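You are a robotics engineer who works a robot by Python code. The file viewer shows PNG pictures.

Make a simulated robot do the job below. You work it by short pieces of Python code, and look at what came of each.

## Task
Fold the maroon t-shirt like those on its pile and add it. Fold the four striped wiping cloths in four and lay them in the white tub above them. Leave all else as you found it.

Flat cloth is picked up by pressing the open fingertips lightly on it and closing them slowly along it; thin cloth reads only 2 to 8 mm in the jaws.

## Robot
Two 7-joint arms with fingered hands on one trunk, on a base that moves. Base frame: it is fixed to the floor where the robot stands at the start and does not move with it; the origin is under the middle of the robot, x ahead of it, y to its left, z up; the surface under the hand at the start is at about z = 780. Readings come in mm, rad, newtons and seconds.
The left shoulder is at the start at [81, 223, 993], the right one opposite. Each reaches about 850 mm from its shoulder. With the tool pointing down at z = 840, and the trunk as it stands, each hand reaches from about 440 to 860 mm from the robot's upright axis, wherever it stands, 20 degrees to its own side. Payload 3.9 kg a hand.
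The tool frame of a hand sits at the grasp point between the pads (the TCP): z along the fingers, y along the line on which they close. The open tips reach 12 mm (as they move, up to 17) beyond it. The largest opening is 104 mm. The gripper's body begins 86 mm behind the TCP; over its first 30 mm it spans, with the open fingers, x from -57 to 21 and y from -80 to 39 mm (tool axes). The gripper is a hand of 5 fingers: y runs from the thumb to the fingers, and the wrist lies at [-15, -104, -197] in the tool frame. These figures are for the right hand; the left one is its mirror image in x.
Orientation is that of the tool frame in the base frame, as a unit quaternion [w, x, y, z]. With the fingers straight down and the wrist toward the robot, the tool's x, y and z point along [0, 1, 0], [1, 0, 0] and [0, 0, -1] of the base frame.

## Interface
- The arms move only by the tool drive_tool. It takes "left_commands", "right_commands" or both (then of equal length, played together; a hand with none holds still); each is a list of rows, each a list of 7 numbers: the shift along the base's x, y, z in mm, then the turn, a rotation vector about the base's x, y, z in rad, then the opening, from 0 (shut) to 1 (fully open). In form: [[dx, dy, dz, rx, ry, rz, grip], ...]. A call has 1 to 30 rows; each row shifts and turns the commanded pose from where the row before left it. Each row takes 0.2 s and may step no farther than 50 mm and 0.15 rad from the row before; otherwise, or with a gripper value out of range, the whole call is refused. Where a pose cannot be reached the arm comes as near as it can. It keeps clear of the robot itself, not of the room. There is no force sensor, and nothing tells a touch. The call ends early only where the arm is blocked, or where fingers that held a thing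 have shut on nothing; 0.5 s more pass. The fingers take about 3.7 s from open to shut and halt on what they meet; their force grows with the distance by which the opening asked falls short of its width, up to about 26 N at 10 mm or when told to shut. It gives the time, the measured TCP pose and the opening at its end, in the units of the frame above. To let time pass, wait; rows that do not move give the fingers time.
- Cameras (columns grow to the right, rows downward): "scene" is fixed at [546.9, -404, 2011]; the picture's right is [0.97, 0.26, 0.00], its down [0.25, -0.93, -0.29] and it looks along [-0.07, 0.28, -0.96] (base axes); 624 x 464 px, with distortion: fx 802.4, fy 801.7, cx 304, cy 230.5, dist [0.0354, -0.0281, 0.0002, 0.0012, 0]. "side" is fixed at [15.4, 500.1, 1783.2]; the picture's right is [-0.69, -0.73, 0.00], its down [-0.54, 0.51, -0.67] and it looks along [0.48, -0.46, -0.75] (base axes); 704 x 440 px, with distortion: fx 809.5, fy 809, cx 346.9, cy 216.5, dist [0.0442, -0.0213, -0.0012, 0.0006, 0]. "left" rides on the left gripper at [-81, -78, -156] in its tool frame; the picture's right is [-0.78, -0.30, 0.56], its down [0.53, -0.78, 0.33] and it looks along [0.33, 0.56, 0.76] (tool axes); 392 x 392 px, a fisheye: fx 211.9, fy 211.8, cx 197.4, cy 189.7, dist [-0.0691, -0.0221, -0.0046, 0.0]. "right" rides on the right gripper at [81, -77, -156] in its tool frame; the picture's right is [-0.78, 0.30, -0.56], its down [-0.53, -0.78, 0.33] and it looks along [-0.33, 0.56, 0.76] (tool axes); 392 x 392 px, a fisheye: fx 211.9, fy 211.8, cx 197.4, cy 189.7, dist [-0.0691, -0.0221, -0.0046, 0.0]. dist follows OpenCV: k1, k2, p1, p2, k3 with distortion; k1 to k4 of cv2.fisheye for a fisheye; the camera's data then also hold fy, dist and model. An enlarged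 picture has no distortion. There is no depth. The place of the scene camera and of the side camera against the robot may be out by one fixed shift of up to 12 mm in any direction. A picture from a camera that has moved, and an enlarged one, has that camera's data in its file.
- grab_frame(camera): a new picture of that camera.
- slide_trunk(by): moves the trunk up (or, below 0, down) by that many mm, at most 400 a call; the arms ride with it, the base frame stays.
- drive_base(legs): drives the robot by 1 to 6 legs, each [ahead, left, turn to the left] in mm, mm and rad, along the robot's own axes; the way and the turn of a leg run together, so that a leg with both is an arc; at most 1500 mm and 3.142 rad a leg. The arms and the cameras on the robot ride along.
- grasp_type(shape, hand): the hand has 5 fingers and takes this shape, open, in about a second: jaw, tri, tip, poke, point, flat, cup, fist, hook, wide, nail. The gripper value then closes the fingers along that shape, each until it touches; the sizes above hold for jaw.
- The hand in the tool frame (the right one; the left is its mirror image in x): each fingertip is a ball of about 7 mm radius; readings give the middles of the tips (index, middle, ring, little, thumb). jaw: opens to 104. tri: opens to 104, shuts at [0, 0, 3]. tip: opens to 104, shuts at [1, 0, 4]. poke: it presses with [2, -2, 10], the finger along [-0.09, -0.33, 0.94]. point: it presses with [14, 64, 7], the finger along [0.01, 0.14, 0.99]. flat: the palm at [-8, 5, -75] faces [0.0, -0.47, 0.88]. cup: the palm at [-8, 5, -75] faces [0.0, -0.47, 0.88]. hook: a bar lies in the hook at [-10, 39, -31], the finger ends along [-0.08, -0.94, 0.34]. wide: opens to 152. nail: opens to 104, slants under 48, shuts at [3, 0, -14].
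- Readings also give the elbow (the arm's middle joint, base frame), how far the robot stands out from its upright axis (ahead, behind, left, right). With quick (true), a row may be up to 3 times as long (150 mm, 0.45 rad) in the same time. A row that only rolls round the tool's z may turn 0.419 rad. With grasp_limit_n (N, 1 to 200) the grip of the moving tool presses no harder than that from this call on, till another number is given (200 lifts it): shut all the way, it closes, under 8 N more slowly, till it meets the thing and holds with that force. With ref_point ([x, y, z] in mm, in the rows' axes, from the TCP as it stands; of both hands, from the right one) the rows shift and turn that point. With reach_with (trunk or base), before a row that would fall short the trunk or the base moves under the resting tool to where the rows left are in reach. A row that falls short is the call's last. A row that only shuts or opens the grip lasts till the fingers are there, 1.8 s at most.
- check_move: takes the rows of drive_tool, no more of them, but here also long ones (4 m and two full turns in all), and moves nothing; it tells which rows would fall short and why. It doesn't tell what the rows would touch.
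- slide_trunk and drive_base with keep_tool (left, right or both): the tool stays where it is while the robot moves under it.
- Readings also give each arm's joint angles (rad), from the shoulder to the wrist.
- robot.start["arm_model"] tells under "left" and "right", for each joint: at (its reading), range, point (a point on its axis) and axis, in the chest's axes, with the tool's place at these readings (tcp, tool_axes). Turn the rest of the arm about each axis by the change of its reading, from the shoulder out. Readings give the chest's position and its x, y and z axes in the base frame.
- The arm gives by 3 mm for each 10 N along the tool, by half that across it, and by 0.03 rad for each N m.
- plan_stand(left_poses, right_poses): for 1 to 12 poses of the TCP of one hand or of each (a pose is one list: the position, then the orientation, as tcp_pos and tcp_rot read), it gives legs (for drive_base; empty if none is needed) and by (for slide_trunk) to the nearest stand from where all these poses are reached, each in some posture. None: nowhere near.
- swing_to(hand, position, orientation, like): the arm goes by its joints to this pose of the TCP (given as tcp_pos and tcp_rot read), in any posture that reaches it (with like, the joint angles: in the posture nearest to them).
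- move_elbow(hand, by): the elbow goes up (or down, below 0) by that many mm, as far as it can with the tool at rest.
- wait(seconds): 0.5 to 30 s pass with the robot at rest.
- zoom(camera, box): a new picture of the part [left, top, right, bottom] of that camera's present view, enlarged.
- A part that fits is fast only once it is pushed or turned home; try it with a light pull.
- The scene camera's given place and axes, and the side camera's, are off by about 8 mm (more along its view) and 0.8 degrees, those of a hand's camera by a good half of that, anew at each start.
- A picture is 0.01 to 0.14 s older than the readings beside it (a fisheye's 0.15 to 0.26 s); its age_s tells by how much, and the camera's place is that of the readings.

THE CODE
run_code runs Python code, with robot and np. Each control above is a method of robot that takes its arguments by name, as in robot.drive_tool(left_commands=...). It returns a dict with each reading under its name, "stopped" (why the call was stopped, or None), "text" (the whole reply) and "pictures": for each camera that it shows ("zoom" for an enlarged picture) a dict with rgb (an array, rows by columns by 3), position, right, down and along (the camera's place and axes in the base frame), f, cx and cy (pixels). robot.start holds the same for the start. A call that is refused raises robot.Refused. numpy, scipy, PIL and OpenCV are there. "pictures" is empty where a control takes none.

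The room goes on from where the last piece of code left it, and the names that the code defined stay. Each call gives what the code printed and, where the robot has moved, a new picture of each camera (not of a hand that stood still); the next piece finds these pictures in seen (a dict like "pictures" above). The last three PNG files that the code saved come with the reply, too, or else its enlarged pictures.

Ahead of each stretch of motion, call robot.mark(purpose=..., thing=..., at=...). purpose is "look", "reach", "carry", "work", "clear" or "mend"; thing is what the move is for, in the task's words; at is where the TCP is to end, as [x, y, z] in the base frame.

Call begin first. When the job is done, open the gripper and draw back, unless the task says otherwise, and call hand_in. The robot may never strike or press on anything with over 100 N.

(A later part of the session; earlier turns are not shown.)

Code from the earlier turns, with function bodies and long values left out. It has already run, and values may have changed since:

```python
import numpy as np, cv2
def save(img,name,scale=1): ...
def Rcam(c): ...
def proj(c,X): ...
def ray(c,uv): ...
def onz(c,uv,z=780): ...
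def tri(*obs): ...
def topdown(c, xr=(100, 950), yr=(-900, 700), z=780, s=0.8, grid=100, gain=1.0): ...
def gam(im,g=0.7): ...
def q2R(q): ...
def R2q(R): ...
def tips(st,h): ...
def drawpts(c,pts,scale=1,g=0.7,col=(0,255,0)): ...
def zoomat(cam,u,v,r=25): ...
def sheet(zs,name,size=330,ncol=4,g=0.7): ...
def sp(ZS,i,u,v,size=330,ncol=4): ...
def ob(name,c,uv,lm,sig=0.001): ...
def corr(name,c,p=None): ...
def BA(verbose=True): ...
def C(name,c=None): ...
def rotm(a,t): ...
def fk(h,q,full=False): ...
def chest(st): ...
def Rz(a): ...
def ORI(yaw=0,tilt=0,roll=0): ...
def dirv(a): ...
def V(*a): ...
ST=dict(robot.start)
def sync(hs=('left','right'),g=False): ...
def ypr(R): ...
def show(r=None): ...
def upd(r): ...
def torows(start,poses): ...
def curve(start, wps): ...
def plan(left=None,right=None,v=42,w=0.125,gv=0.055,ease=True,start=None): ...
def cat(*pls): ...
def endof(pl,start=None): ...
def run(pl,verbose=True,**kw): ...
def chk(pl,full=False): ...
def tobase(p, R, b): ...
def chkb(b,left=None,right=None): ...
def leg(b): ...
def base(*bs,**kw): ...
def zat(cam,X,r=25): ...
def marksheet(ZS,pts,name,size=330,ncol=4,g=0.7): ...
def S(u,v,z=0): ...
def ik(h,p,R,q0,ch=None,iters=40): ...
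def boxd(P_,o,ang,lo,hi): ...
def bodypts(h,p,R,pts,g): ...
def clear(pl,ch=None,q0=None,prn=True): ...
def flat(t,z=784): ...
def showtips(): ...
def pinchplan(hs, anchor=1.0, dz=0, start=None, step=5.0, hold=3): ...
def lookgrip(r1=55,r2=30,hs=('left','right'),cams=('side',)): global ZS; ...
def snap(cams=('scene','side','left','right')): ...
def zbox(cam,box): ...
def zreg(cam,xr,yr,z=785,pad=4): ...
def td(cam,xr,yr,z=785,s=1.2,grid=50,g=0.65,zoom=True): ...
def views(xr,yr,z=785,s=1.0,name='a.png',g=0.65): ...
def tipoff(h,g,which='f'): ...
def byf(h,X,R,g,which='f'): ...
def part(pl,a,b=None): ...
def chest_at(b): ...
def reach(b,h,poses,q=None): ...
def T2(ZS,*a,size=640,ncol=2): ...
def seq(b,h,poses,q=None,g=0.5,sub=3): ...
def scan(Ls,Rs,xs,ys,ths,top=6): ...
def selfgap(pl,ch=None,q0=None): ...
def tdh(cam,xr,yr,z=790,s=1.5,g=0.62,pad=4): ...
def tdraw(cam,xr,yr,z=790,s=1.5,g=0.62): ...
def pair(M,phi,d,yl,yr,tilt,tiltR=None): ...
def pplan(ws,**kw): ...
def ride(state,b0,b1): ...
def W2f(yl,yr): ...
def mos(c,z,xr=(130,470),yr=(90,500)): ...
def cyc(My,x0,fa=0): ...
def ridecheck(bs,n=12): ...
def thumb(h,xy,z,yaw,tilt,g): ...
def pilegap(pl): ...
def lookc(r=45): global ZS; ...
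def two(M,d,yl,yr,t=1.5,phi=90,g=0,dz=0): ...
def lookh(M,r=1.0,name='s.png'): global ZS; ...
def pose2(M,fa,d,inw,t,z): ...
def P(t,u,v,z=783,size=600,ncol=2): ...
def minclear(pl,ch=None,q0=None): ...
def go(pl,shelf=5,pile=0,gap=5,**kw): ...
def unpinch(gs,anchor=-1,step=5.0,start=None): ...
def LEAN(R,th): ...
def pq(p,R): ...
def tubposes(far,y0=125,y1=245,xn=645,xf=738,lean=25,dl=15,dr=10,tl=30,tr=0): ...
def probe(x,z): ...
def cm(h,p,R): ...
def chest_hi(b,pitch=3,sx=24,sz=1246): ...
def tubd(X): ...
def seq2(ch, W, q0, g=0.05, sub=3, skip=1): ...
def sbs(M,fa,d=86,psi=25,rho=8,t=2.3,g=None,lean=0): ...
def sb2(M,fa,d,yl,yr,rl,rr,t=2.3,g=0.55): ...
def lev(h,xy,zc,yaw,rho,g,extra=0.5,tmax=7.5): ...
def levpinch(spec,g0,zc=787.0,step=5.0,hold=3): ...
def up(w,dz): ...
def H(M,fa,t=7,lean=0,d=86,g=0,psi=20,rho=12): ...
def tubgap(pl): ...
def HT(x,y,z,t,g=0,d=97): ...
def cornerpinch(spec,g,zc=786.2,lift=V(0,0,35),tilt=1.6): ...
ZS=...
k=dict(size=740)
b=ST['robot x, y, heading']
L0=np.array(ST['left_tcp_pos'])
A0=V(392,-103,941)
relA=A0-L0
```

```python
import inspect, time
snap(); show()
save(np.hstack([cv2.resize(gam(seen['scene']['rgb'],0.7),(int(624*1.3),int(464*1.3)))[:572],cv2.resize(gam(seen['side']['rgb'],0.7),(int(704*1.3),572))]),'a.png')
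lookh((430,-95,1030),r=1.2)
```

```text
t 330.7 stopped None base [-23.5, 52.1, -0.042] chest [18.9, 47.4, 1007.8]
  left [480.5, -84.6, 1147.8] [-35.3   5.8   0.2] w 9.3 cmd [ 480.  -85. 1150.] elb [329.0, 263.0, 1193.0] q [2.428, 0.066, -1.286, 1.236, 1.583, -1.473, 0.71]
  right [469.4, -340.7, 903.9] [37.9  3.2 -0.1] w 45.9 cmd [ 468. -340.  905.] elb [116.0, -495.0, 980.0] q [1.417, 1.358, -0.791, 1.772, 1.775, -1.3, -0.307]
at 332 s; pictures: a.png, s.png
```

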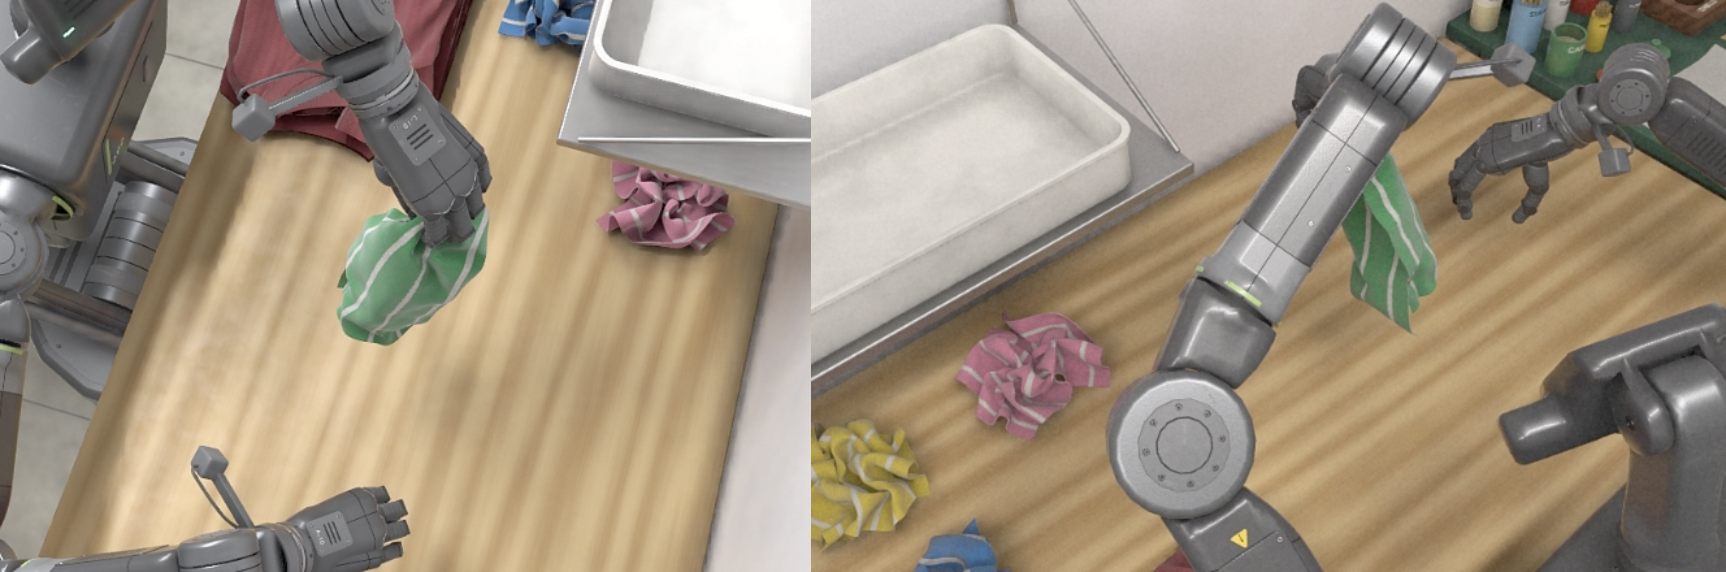

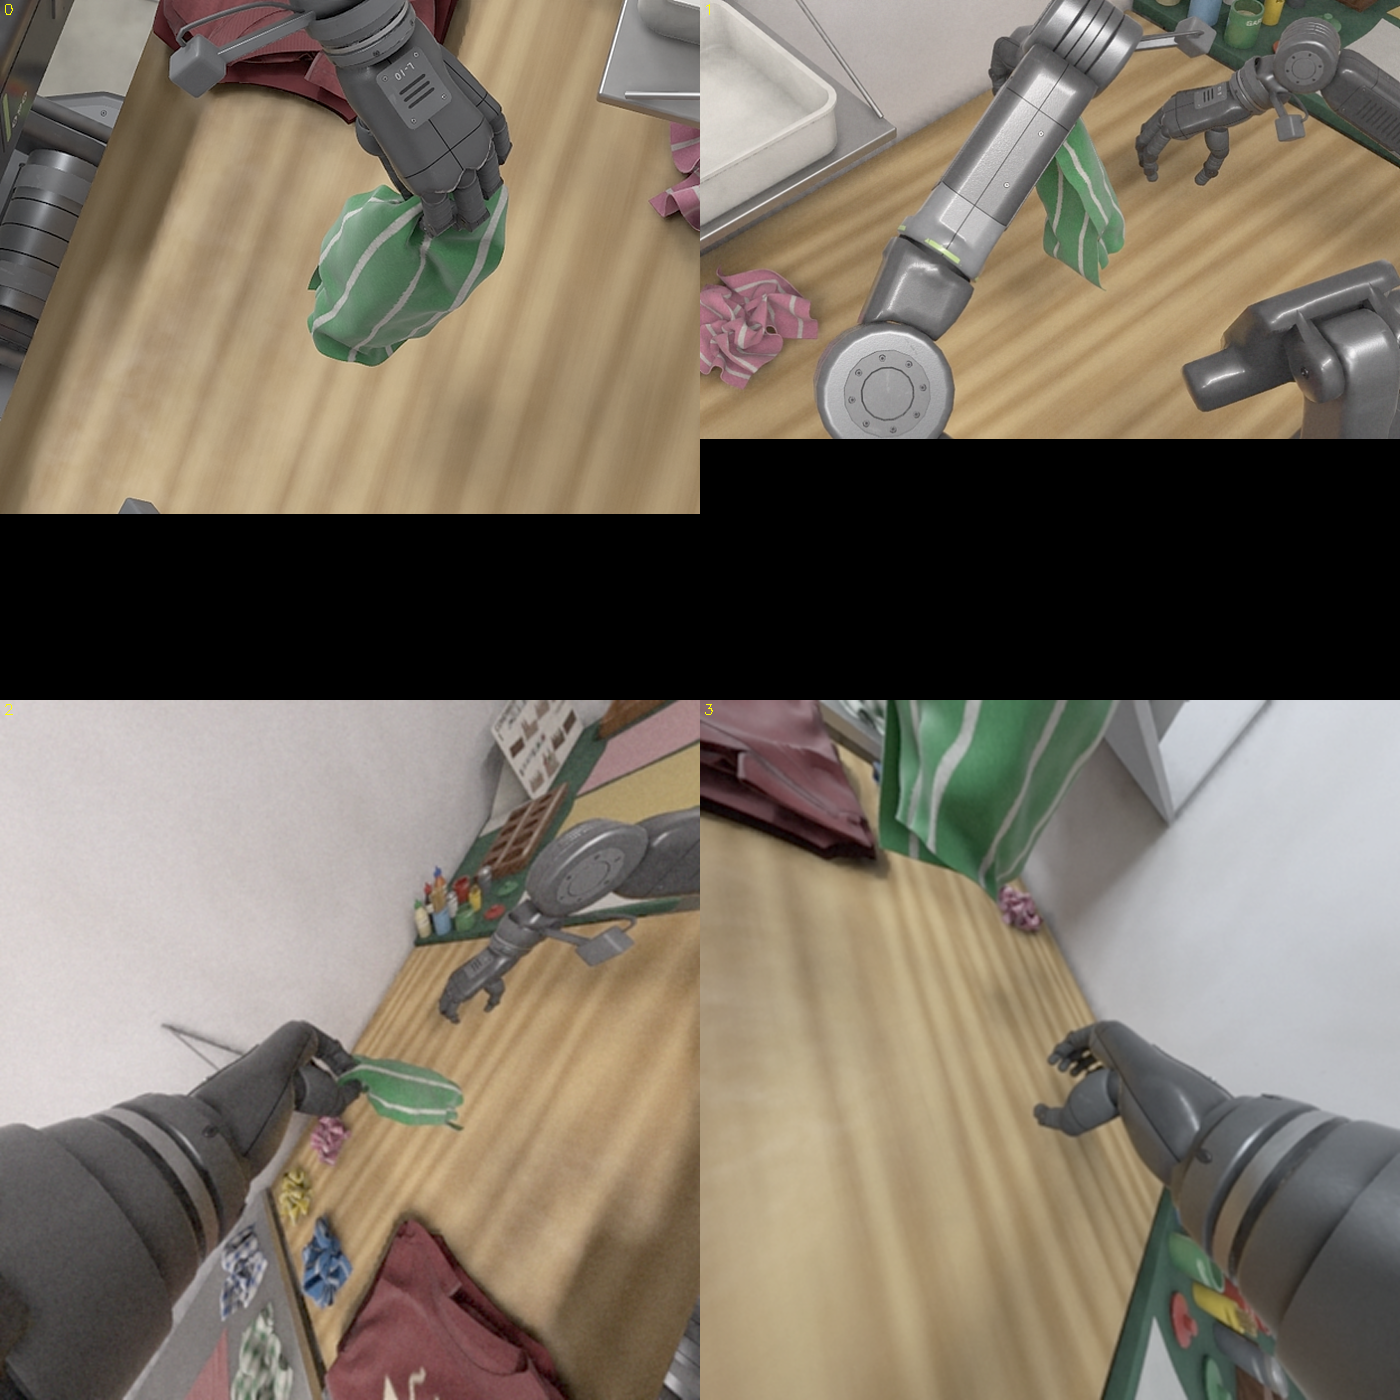

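```python
A0=V(392,-103,941); c0=V(480.5,-84.6,1147.8)
for D in (58,62,66):
  for roll in (60,70):
    c1=V(500,-20,1142); A1=c1+Rz(D)@(A0-c0); ad=13+D
    R=ORI(ad-90,0,roll)
    pre=A1-dirv(ad)*95+V(0,0,15)
    pl=plan(left=[(c1,ORI(-35+D,6),0)],right=[(pre,R,0.5)],v=35,w=0.11)
    t=chk(pl); m=minclear(pl); 
    print(D,roll,A1.round(),len(pl['left']),t[:90],{h:m[h].min(0).round() for h in m},selfgap(pl).min(), R[:,2].round(2), R[:,1].round(2))
    g=[(pre,R),(A1+dirv(ad)*14+V(0,0,10),R)]
    print('   ',seq(ST['robot x, y, heading'],'right',[(p,R_) for p,R_,_ in pl['right']][::3]+g)[:4])
```

```text
58 60 [ 469. -105.  935.] 14 every row is in reach
left fingertips at the last pose, as now bent (base frame): [[514.0, {'left': array([ 70., 334., 161.]), 'right': array([295., 326., 305.])} 209.0 [ 0.28  0.82 -0.5 ] [ 0.95 -0.33  0.  ]
    (0.14, 4, 0, 218)
58 70 [ 469. -105.  935.] 15 every row is in reach
left fingertips at the last pose, as now bent (base frame): [[514.0, {'left': array([ 70., 334., 161.]), 'right': array([295., 326., 305.])} 232.0 [ 0.31  0.89 -0.34] [ 0.95 -0.33  0.  ]
    (0.13, 4, 0, 217)
62 60 [ 475. -107.  935.] 14 every row is in reach
left fingertips at the last pose, as now bent (base frame): [[514.0, {'left': array([ 71., 335., 161.]), 'right': array([292., 325., 311.])} 209.0 [ 0.22  0.84 -0.5 ] [ 0.97 -0.26  0.  ]
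    (0.21, 4, 0, 215)
62 70 [ 475. -107.  935.] 15 every row is in reach
left fingertips at the last pose, as now bent (base frame): [[514.0, {'left': array([ 71., 335., 161.]), 'right': array([292., 325., 311.])} 232.0 [ 0.24  0.91 -0.34] [ 0.97 -0.26  0.  ]
    (0.2, 4, 0, 215)
66 60 [ 481. -108.  935.] 13 every row is in reach
left fingertips at the last pose, as now bent (base frame): [[515.0, {'left': array([ 70., 335., 161.]), 'right': array([289., 325., 316.])} 209.0 [ 0.17  0.85 -0.5 ] [ 0.98 -0.19  0.  ]
    (0.27, 4, 0, 213)
66 70 [ 481. -108.  935.] 15 every row is in reach
left fingertips at the last pose, as now bent (base frame): [[514.0, {'left': array([ 70., 335., 161.]), 'right': array([289., 325., 316.])} 231.0 [ 0.18  0.92 -0.34] [ 0.98 -0.19  0.  ]
    (0.27, 4, 0, 213)
at 332 s; pictures: scene, side
```

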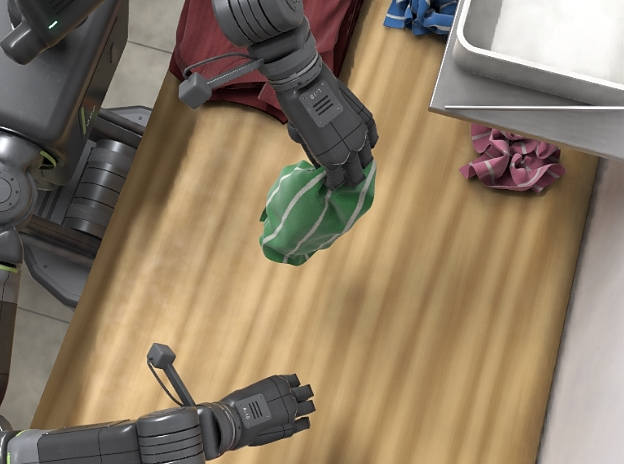

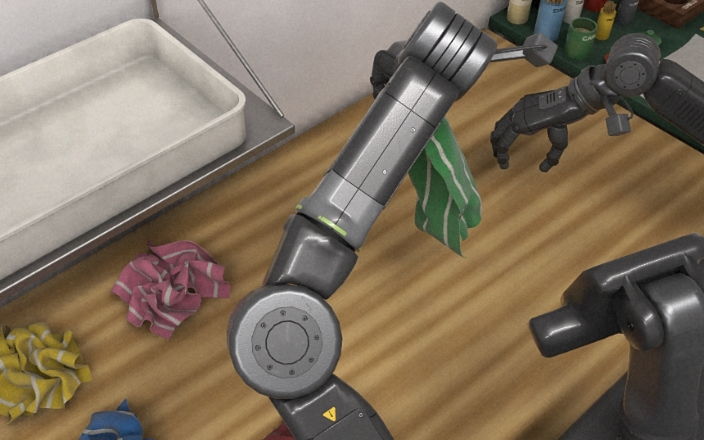

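```python
D=64; c1=V(500,-20,1142); A1=c1+Rz(D)@(A0-c0); ad=13+D
R=ORI(ad-90,0,65); pre=A1-dirv(ad)*90+V(0,0,15)
pl=plan(left=[(c1,ORI(-35+D,6),0)],right=[(pre,R,0.5)],v=35,w=0.10)
robot.mark(purpose='mend',thing='green striped cloth',at=[float(x) for x in pre.round()])
if go(pl):
    snap(); lookh(A1+V(0,0,30),r=0.75)
```

```text
rows 15 shelf,wall,pile [ 70. 325. 161.] self 218.0
t 335.5 stopped None base [-23.5, 52.1, -0.042] chest [18.7, 47.3, 1006.9]
  left [500.2, -20.3, 1140.3] [28.8  6.3  0.1] w 9.6 cmd [ 500.  -20. 1142.] elb [284.0, 207.0, 1233.0] q [2.632, -0.108, -1.632, 1.042, 1.574, -1.904, 1.536]
  right [457.3, -196.8, 949.0] [-13.    0.1  64.5] w 50.8 cmd [ 457.5 -195.3  950.2] elb [51.0, -503.0, 1002.0] q [1.176, 1.581, -0.85, 2.211, 1.752, -0.415, 1.154]
at 336 s; pictures: scene, right, left, side, s.png
```

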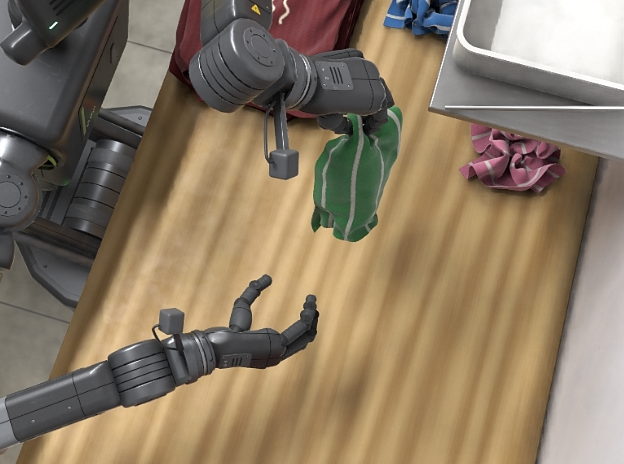

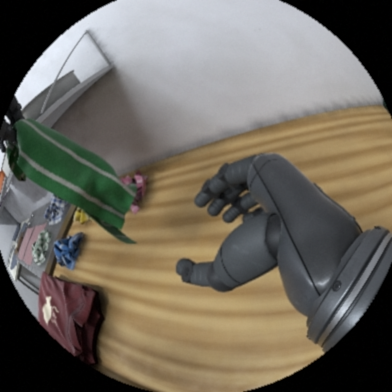

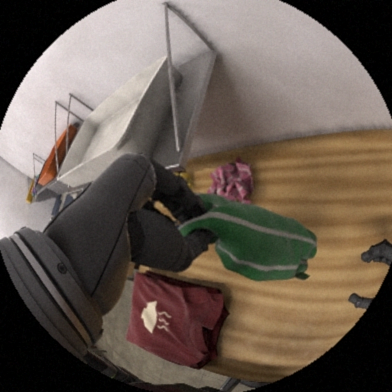

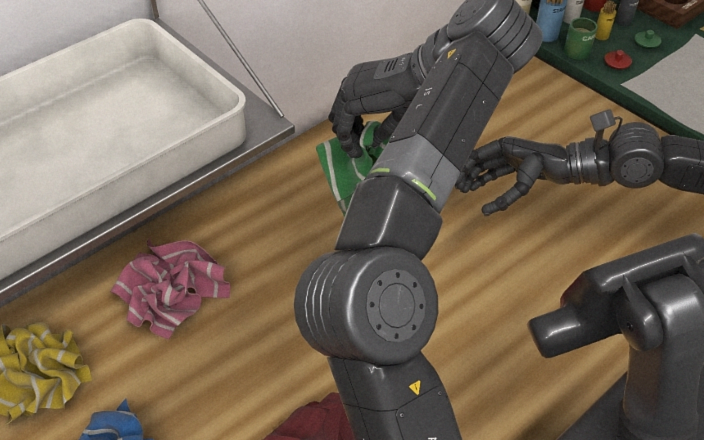

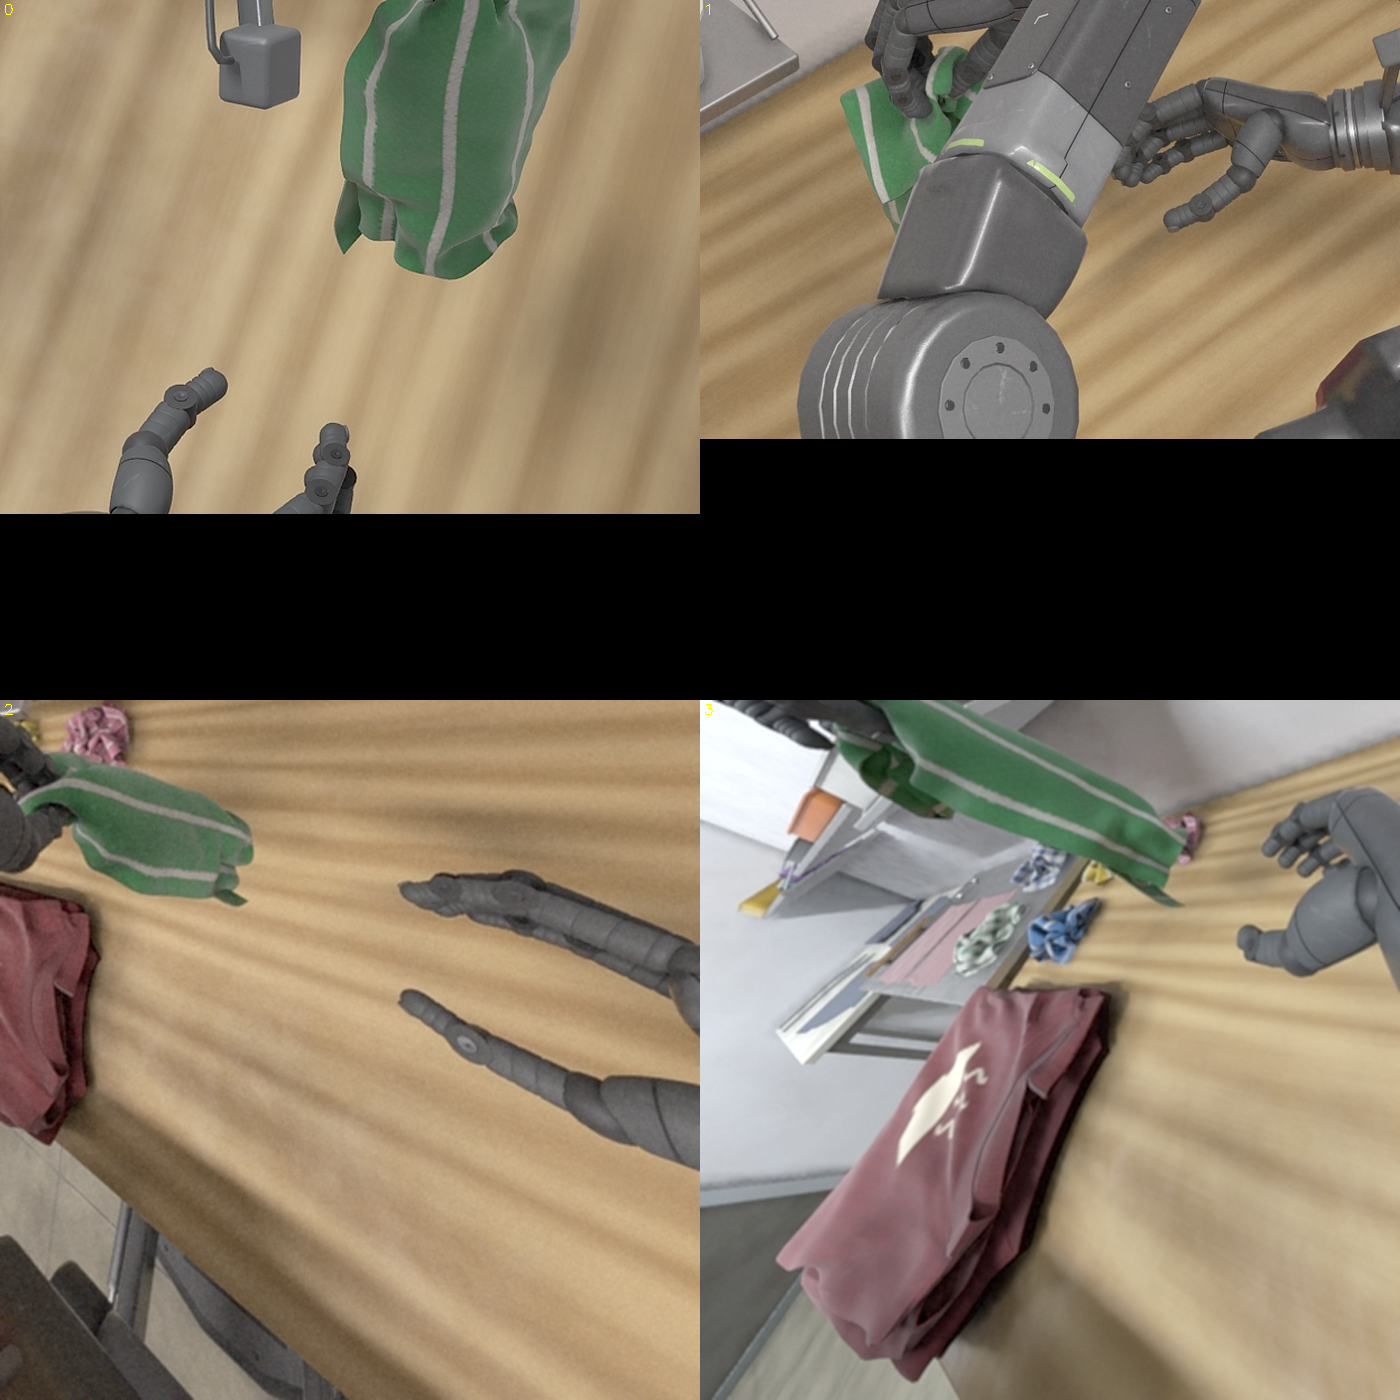

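```python
print(T2(ZS,(0,343,254),(2,246,904),(3,1184,905),size=700))
print(T2(ZS,(0,358,240),(2,219,893),(3,1165,893),size=700))
X=V(470,-95,945)
ZS=[zat('scene',X,42),zat('left',X,30),zat('right',X,36),zat('right',V(490,-30,1100),60)]
sheet(ZS,'s.png',size=640,ncol=2,g=0.55)
```

```text
(array([469.6, -96.1, 928.1]), [1.3, 1.9, 0.6])
(array([475.6, -83.6, 942.6]), [7.4, 7.3, 1.4])
at 336 s; pictures: s.png
```

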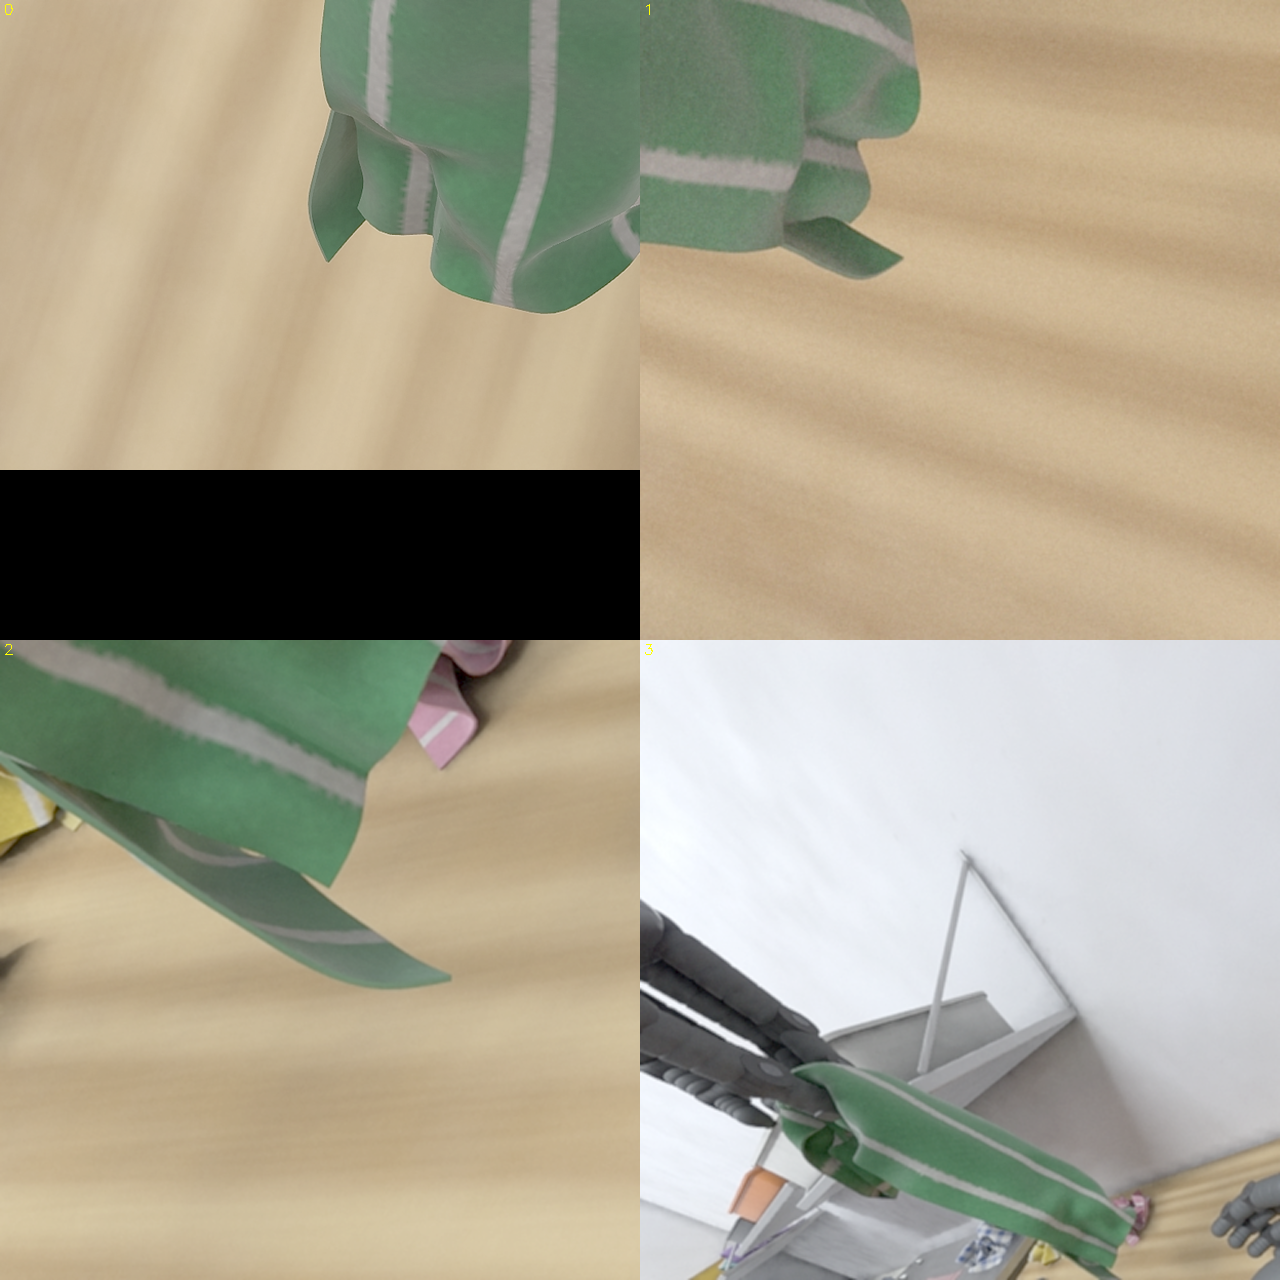

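```python
print('A',T2(ZS,(0,328,261),(1,903,258),(2,451,978)))
print('A sc+r',T2(ZS,(0,328,261),(2,451,978)))
print('A l+r',T2(ZS,(1,903,258),(2,451,978)))
print('B',T2(ZS,(0,358,208),(2,331,886)))
print('Bs1',T2(ZS,(0,414,234),(2,360,790),(1,862,152)))
print('Abend',T2(ZS,(0,309,205),(1,862,279),(2,372,987)))
# rays to the lower edge of A
for uv in [(385,940),(300,865),(270,856)]:
    z,u=sp(ZS,2,*uv,size=640,ncol=2); c=C('right',z); r=ray(c,u); p=np.array(c['position'])
    print(uv,[(p+r*(y-p[1])/r[1]).round() for y in (-90,-75,-60,-45)])
print(tips(ST,'right').round())
```

```text
A (array([470.7, -96.8, 926.3]), [1.3, 1.2, 0.6])
A sc+r (array([471. , -95.2, 924.9]), [0.2, 0.2])
A l+r (array([470.2, -97.7, 926.7]), [0.6, 0.6])
B (array([476.7, -87.2, 949.9]), [0.2, 0.2])
Bs1 (array([492.4, -92.9, 955.9]), [0.9, 1.0, 1.6])
Abend (array([464.1, -87.9, 936. ]), [2.6, 1.5, 1.5])
(385, 940) [array([473., -90., 937.]), array([482., -75., 925.]), array([490., -60., 913.]), array([499., -45., 901.])]
(300, 865) [array([475., -90., 959.]), array([484., -75., 949.]), array([493., -60., 938.]), array([502., -45., 928.])]
(270, 856) [array([473., -90., 965.]), array([482., -75., 955.]), array([491., -60., 945.]), array([500., -45., 935.])]
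[[ 491. -198.  953.]
 [ 489. -205.  937.]
 [ 487. -215.  924.]
 [ 485. -233.  915.]
 [ 426. -187.  948.]]
at 336 s; pictures: none, as the robot has not moved
```

```python
ad=73; R=ORI(ad-90,0,82); T=V(472,-76,936)
p1=plan(right=[(T-dirv(ad)*50+V(0,0,-2),R,0.38),(T,R,0.36)],v=[26,14],w=0.10)
p2=pinchplan(['right'],anchor=0,start=endof(p1),step=6,hold=3)
pl=cat(p1,p2)
print(seq(ST['robot x, y, heading'],'right',[(p,R_) for p,R_,_ in p1['right']])[:4])
robot.mark(purpose='reach',thing='green striped cloth',at=[float(x) for x in T])
if go(pl):
    snap(); X=T+V(0,0,8)
    ZS=[zat('scene',X,48),zat('left',X,34),zat('right',X,50),zat('side',X,60)]
    sheet(ZS,'s.png',size=640,ncol=2,g=0.55)
```

```text
(0.14, 4, 0, 216)
rows 18 shelf,wall,pile [217. 357. 193.] self 188.0
t 342.2 stopped None base [-23.5, 52.1, -0.042] chest [19.1, 47.7, 1006.9]
  left [500.4, -20.3, 1140.1] [28.8  6.3  0.1] w 9.6 cmd [ 500.  -20. 1142.] elb [284.0, 207.0, 1233.0] q [2.634, -0.11, -1.632, 1.042, 1.574, -1.904, 1.534]
  right [472.3, -76.6, 935.0] [-16.9   0.1  82. ] w 3.1 cmd [472. -76. 936.] elb [137.0, -474.0, 896.0] q [0.925, 1.162, -0.766, 2.365, 0.414, -0.483, 2.37]
at 343 s; pictures: scene, right, side, s.png
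```

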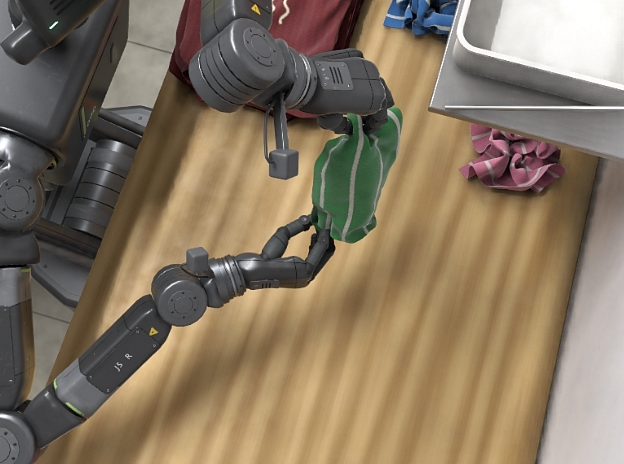

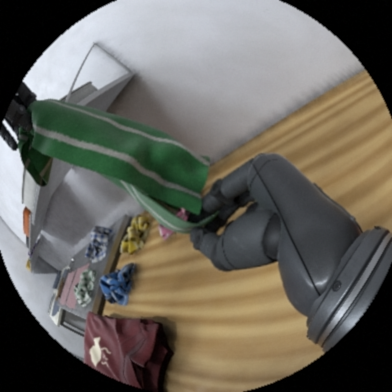

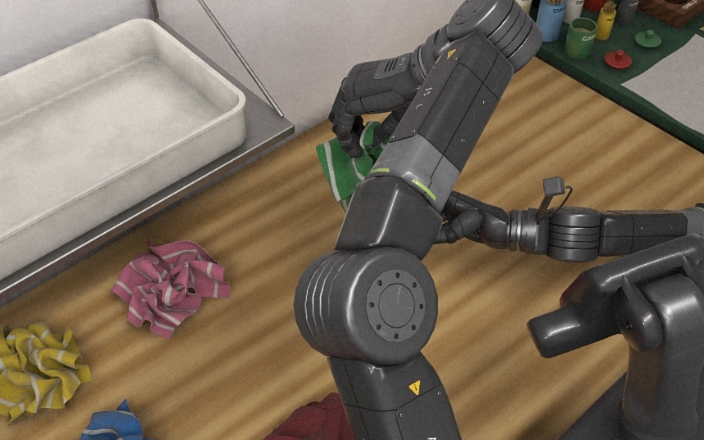

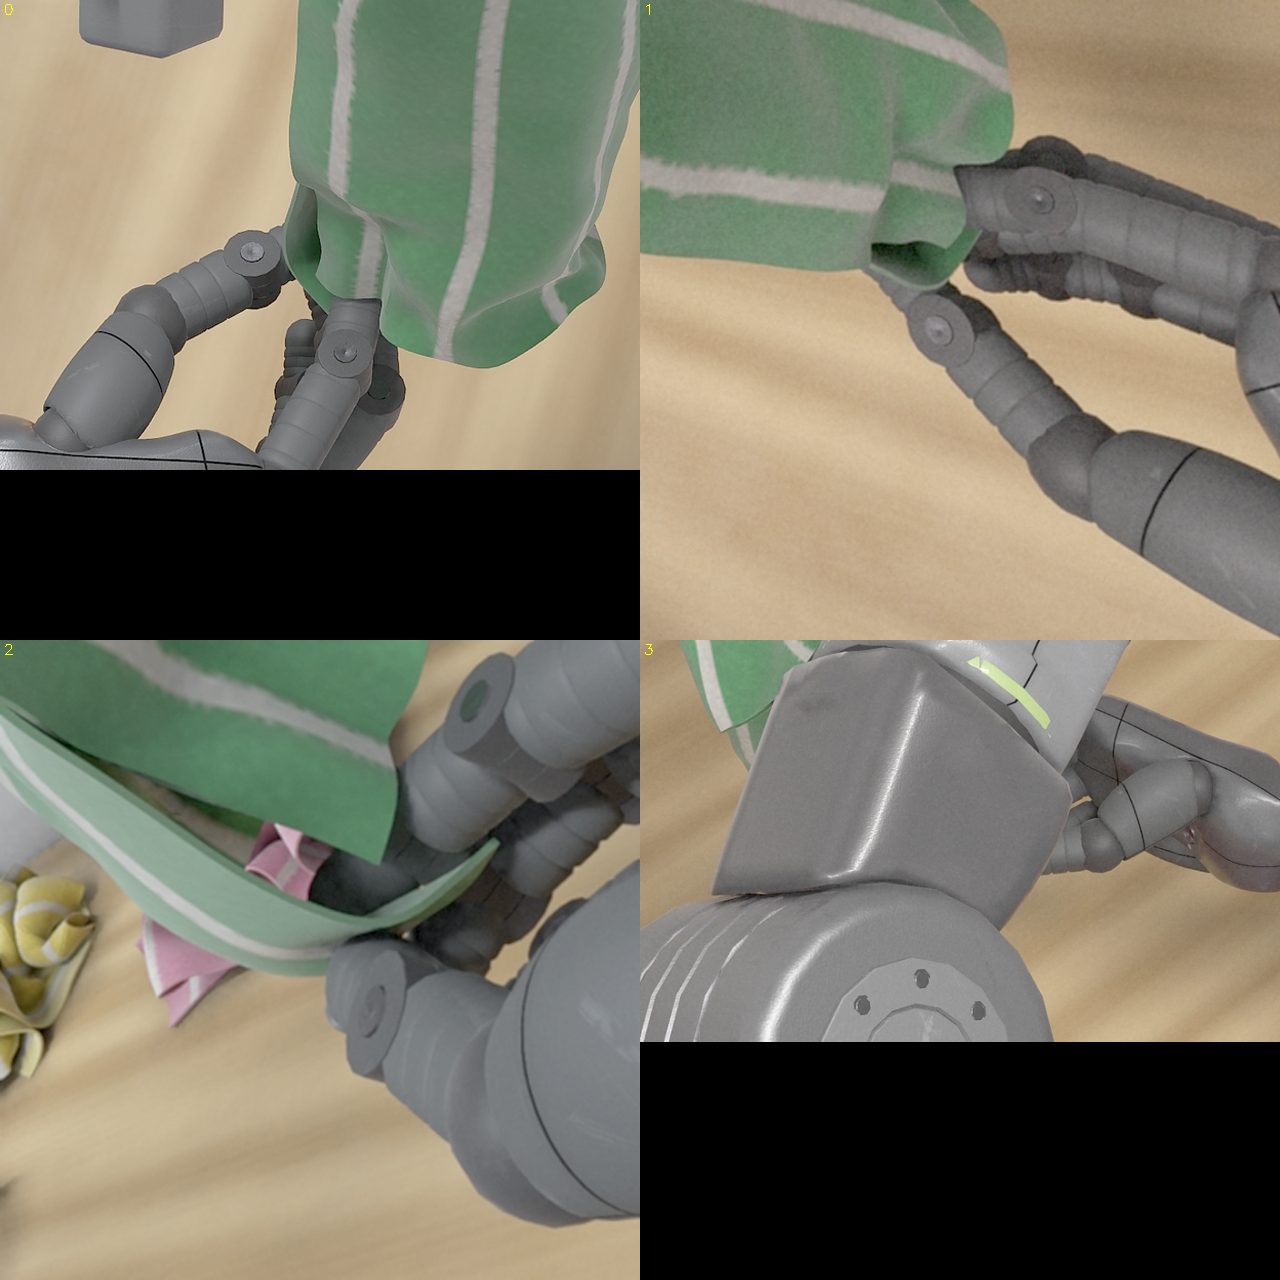

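```python
show()
Lw=[(V(490,-10,1135),ORI(10,6),0),(V(470,10,1095),ORI(-12,6),0),(V(455,-5,1030),ORI(-25,6,-12),0)]
Rw=[(V(462,-135,985),ORI(-10,2,62),0),(V(455,-180,1085),ORI(3,4,35),0),(V(450,-160,1165),ORI(12,6,12),0)]
p1=plan(left=Lw,right=Rw,v=34,w=0.11)
print([round(float(np.linalg.norm(a[0]-b[0]))) for a,b in zip(p1['left'],p1['right'])])
print(chk(p1)[:100],selfgap(p1).min(),{h:minclear(p1)[h].min(0).round() for h in p1})
print(seq(ST['robot x, y, heading'],'right',[(p,R_) for p,R_,_ in p1['right']])[:4],seq(ST['robot x, y, heading'],'left',[(p,R_) for p,R_,_ in p1['left']])[:4])
```

```text
t 342.2 stopped None base [-23.5, 52.1, -0.042] chest [19.1, 47.7, 1006.9]
  left [500.4, -20.3, 1140.1] [28.8  6.3  0.1] w 9.6 cmd [ 500.  -20. 1142.] elb [284.0, 207.0, 1233.0] q [2.634, -0.11, -1.632, 1.042, 1.574, -1.904, 1.534]
  right [472.3, -76.6, 935.0] [-16.9   0.1  82. ] w 3.1 cmd [472. -76. 936.] elb [137.0, -474.0, 896.0] q [0.925, 1.162, -0.766, 2.365, 0.414, -0.483, 2.37]
[213, 207, 202, 197, 192, 190, 190, 191, 190, 190, 193, 200, 206]
every row is in reach
left fingertips at the last pose, as now bent (base frame): [[464.0, -15.0, 10 116.0 {'left': array([ 65., 336., 139.]), 'right': array([212., 367., 212.])}
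(0.16, 4, 0, 193) (0.12, 6, 0, 44)
at 343 s; pictures: scene, side
```

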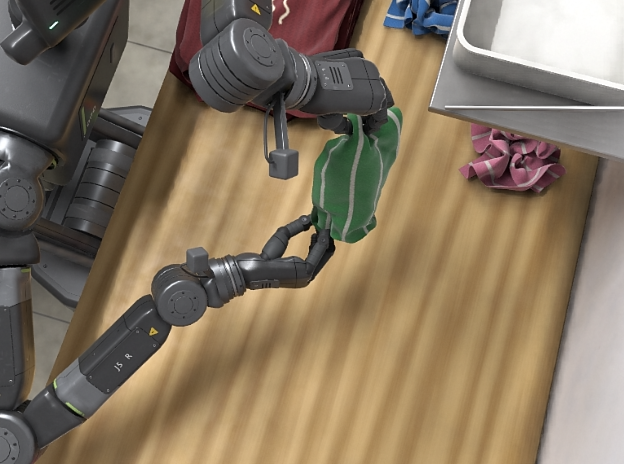

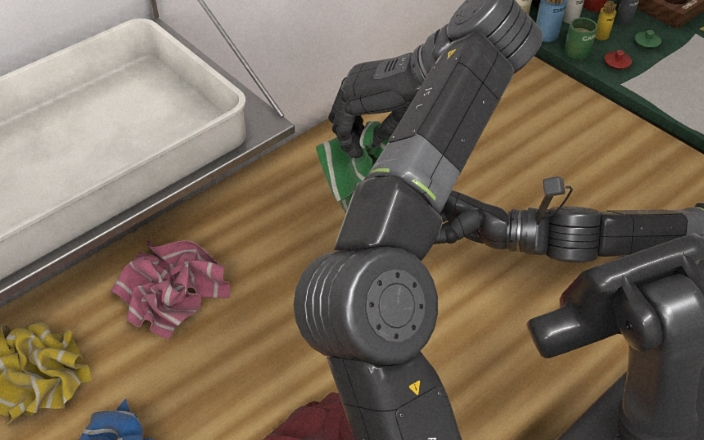

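```python
e=endof(p1)
p2=plan(left=[(V(455,-5,1027),ORI(-22,6,-16),0.25),(V(458,25,1005),ORI(-5,3,-40),0.45),(V(462,10,965),ORI(8,0,-60),0.45)],right=[tuple(e['right'])]*3,start=e,v=25,w=0.11)
pl=cat(p1,p2)
robot.mark(purpose='mend',thing='green striped cloth',at=[450,-160,1165])
if go(pl):
    snap(); lookh(V(450,-150,980),r=1.3)
```

```text
rows 27 shelf,wall,pile [ 65. 336.  90.] self 116.0
t 349.3 stopped None base [-23.5, 52.1, -0.042] chest [20.1, 49.1, 1005.8]
  left [463.5, 10.1, 963.0] [  7.6   0.2 -59.8] w 45.6 cmd [462.  10. 965.] elb [324.0, 473.0, 1009.0] q [1.852, 0.763, -1.398, 2.314, 0.738, -1.018, 2.354]
  right [451.4, -161.5, 1162.7] [12.1  6.1 11.9] w 1.6 cmd [ 450. -160. 1165.] elb [247.0, -410.0, 1108.0] q [2.257, 0.815, -0.953, 1.653, 1.651, -1.758, 0.752]
at 352 s; pictures: scene, right, left, side, s.png
```

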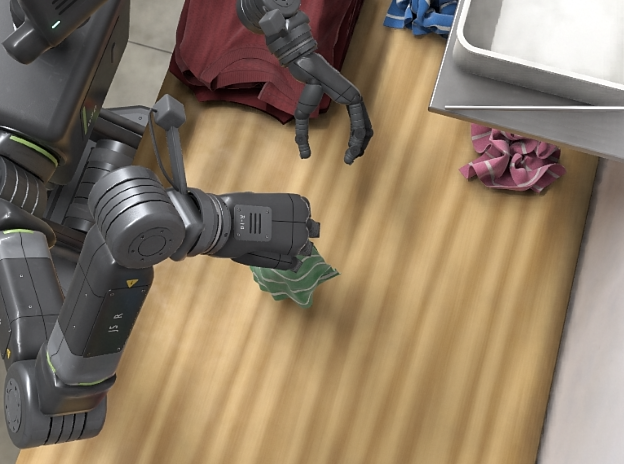

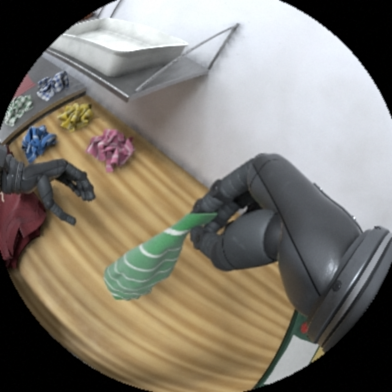

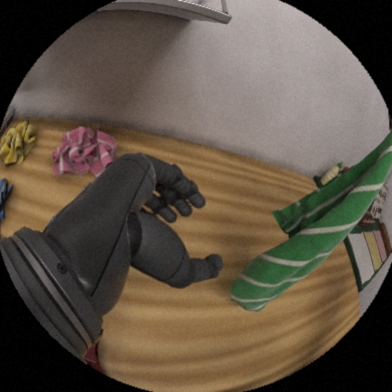

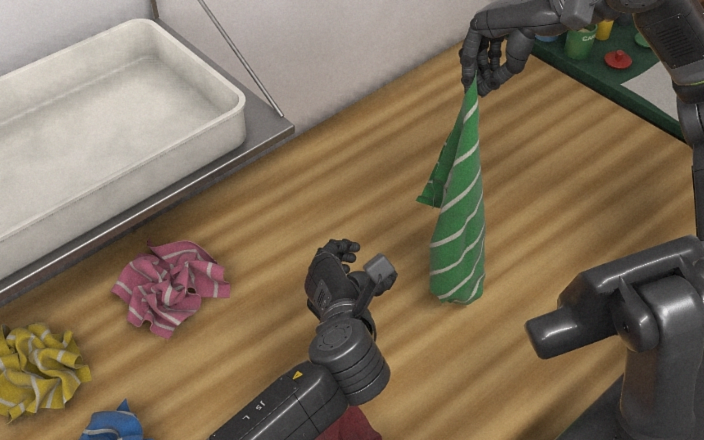

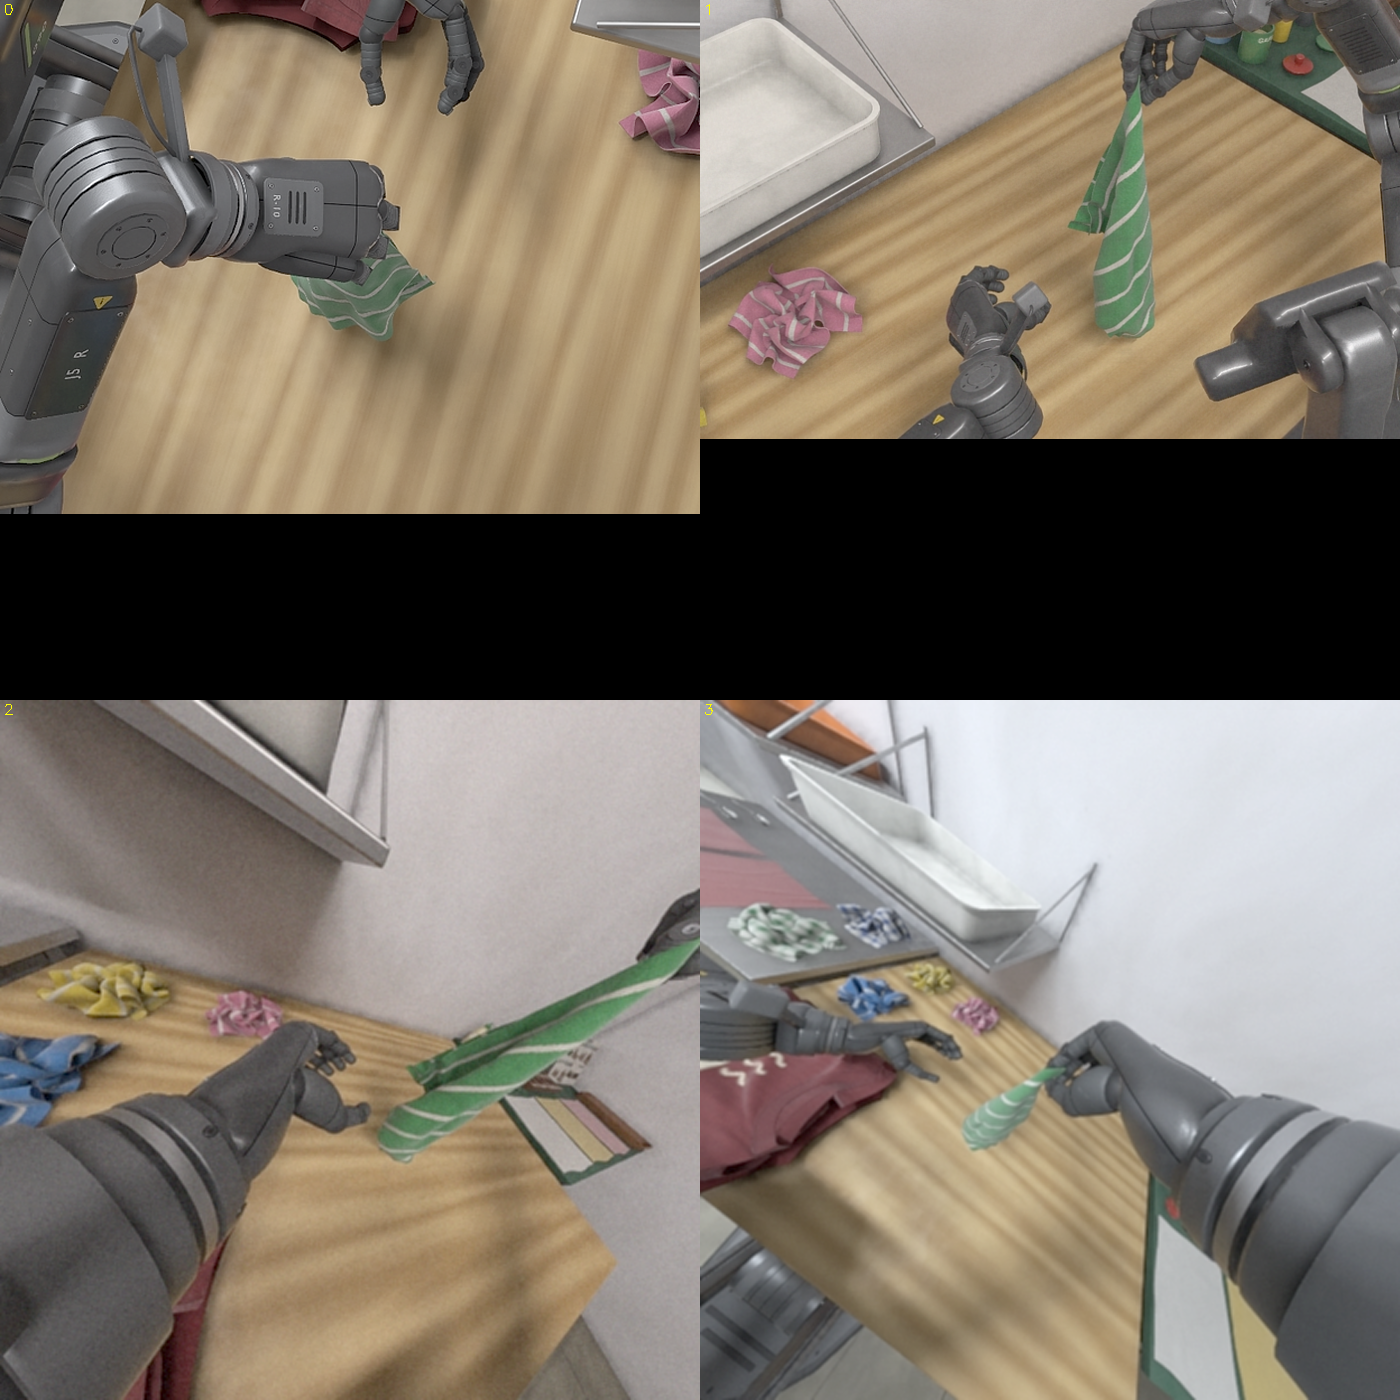

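```python
print(T2(ZS,(0,433,282),(1,1069,227),(2,408,1070),size=700))
X=V(500,-170,920)
ZS=[zat('scene',X,50),zat('side',X,55),zat('left',X,42),zat('side',V(440,-160,860),75)]
sheet(ZS,'s.png',size=640,ncol=2,g=0.55)
```

```text
(array([ 519.9, -138.1,  920.5]), [0.5, 1.0, 1.5])
at 353 s; pictures: s.png
```

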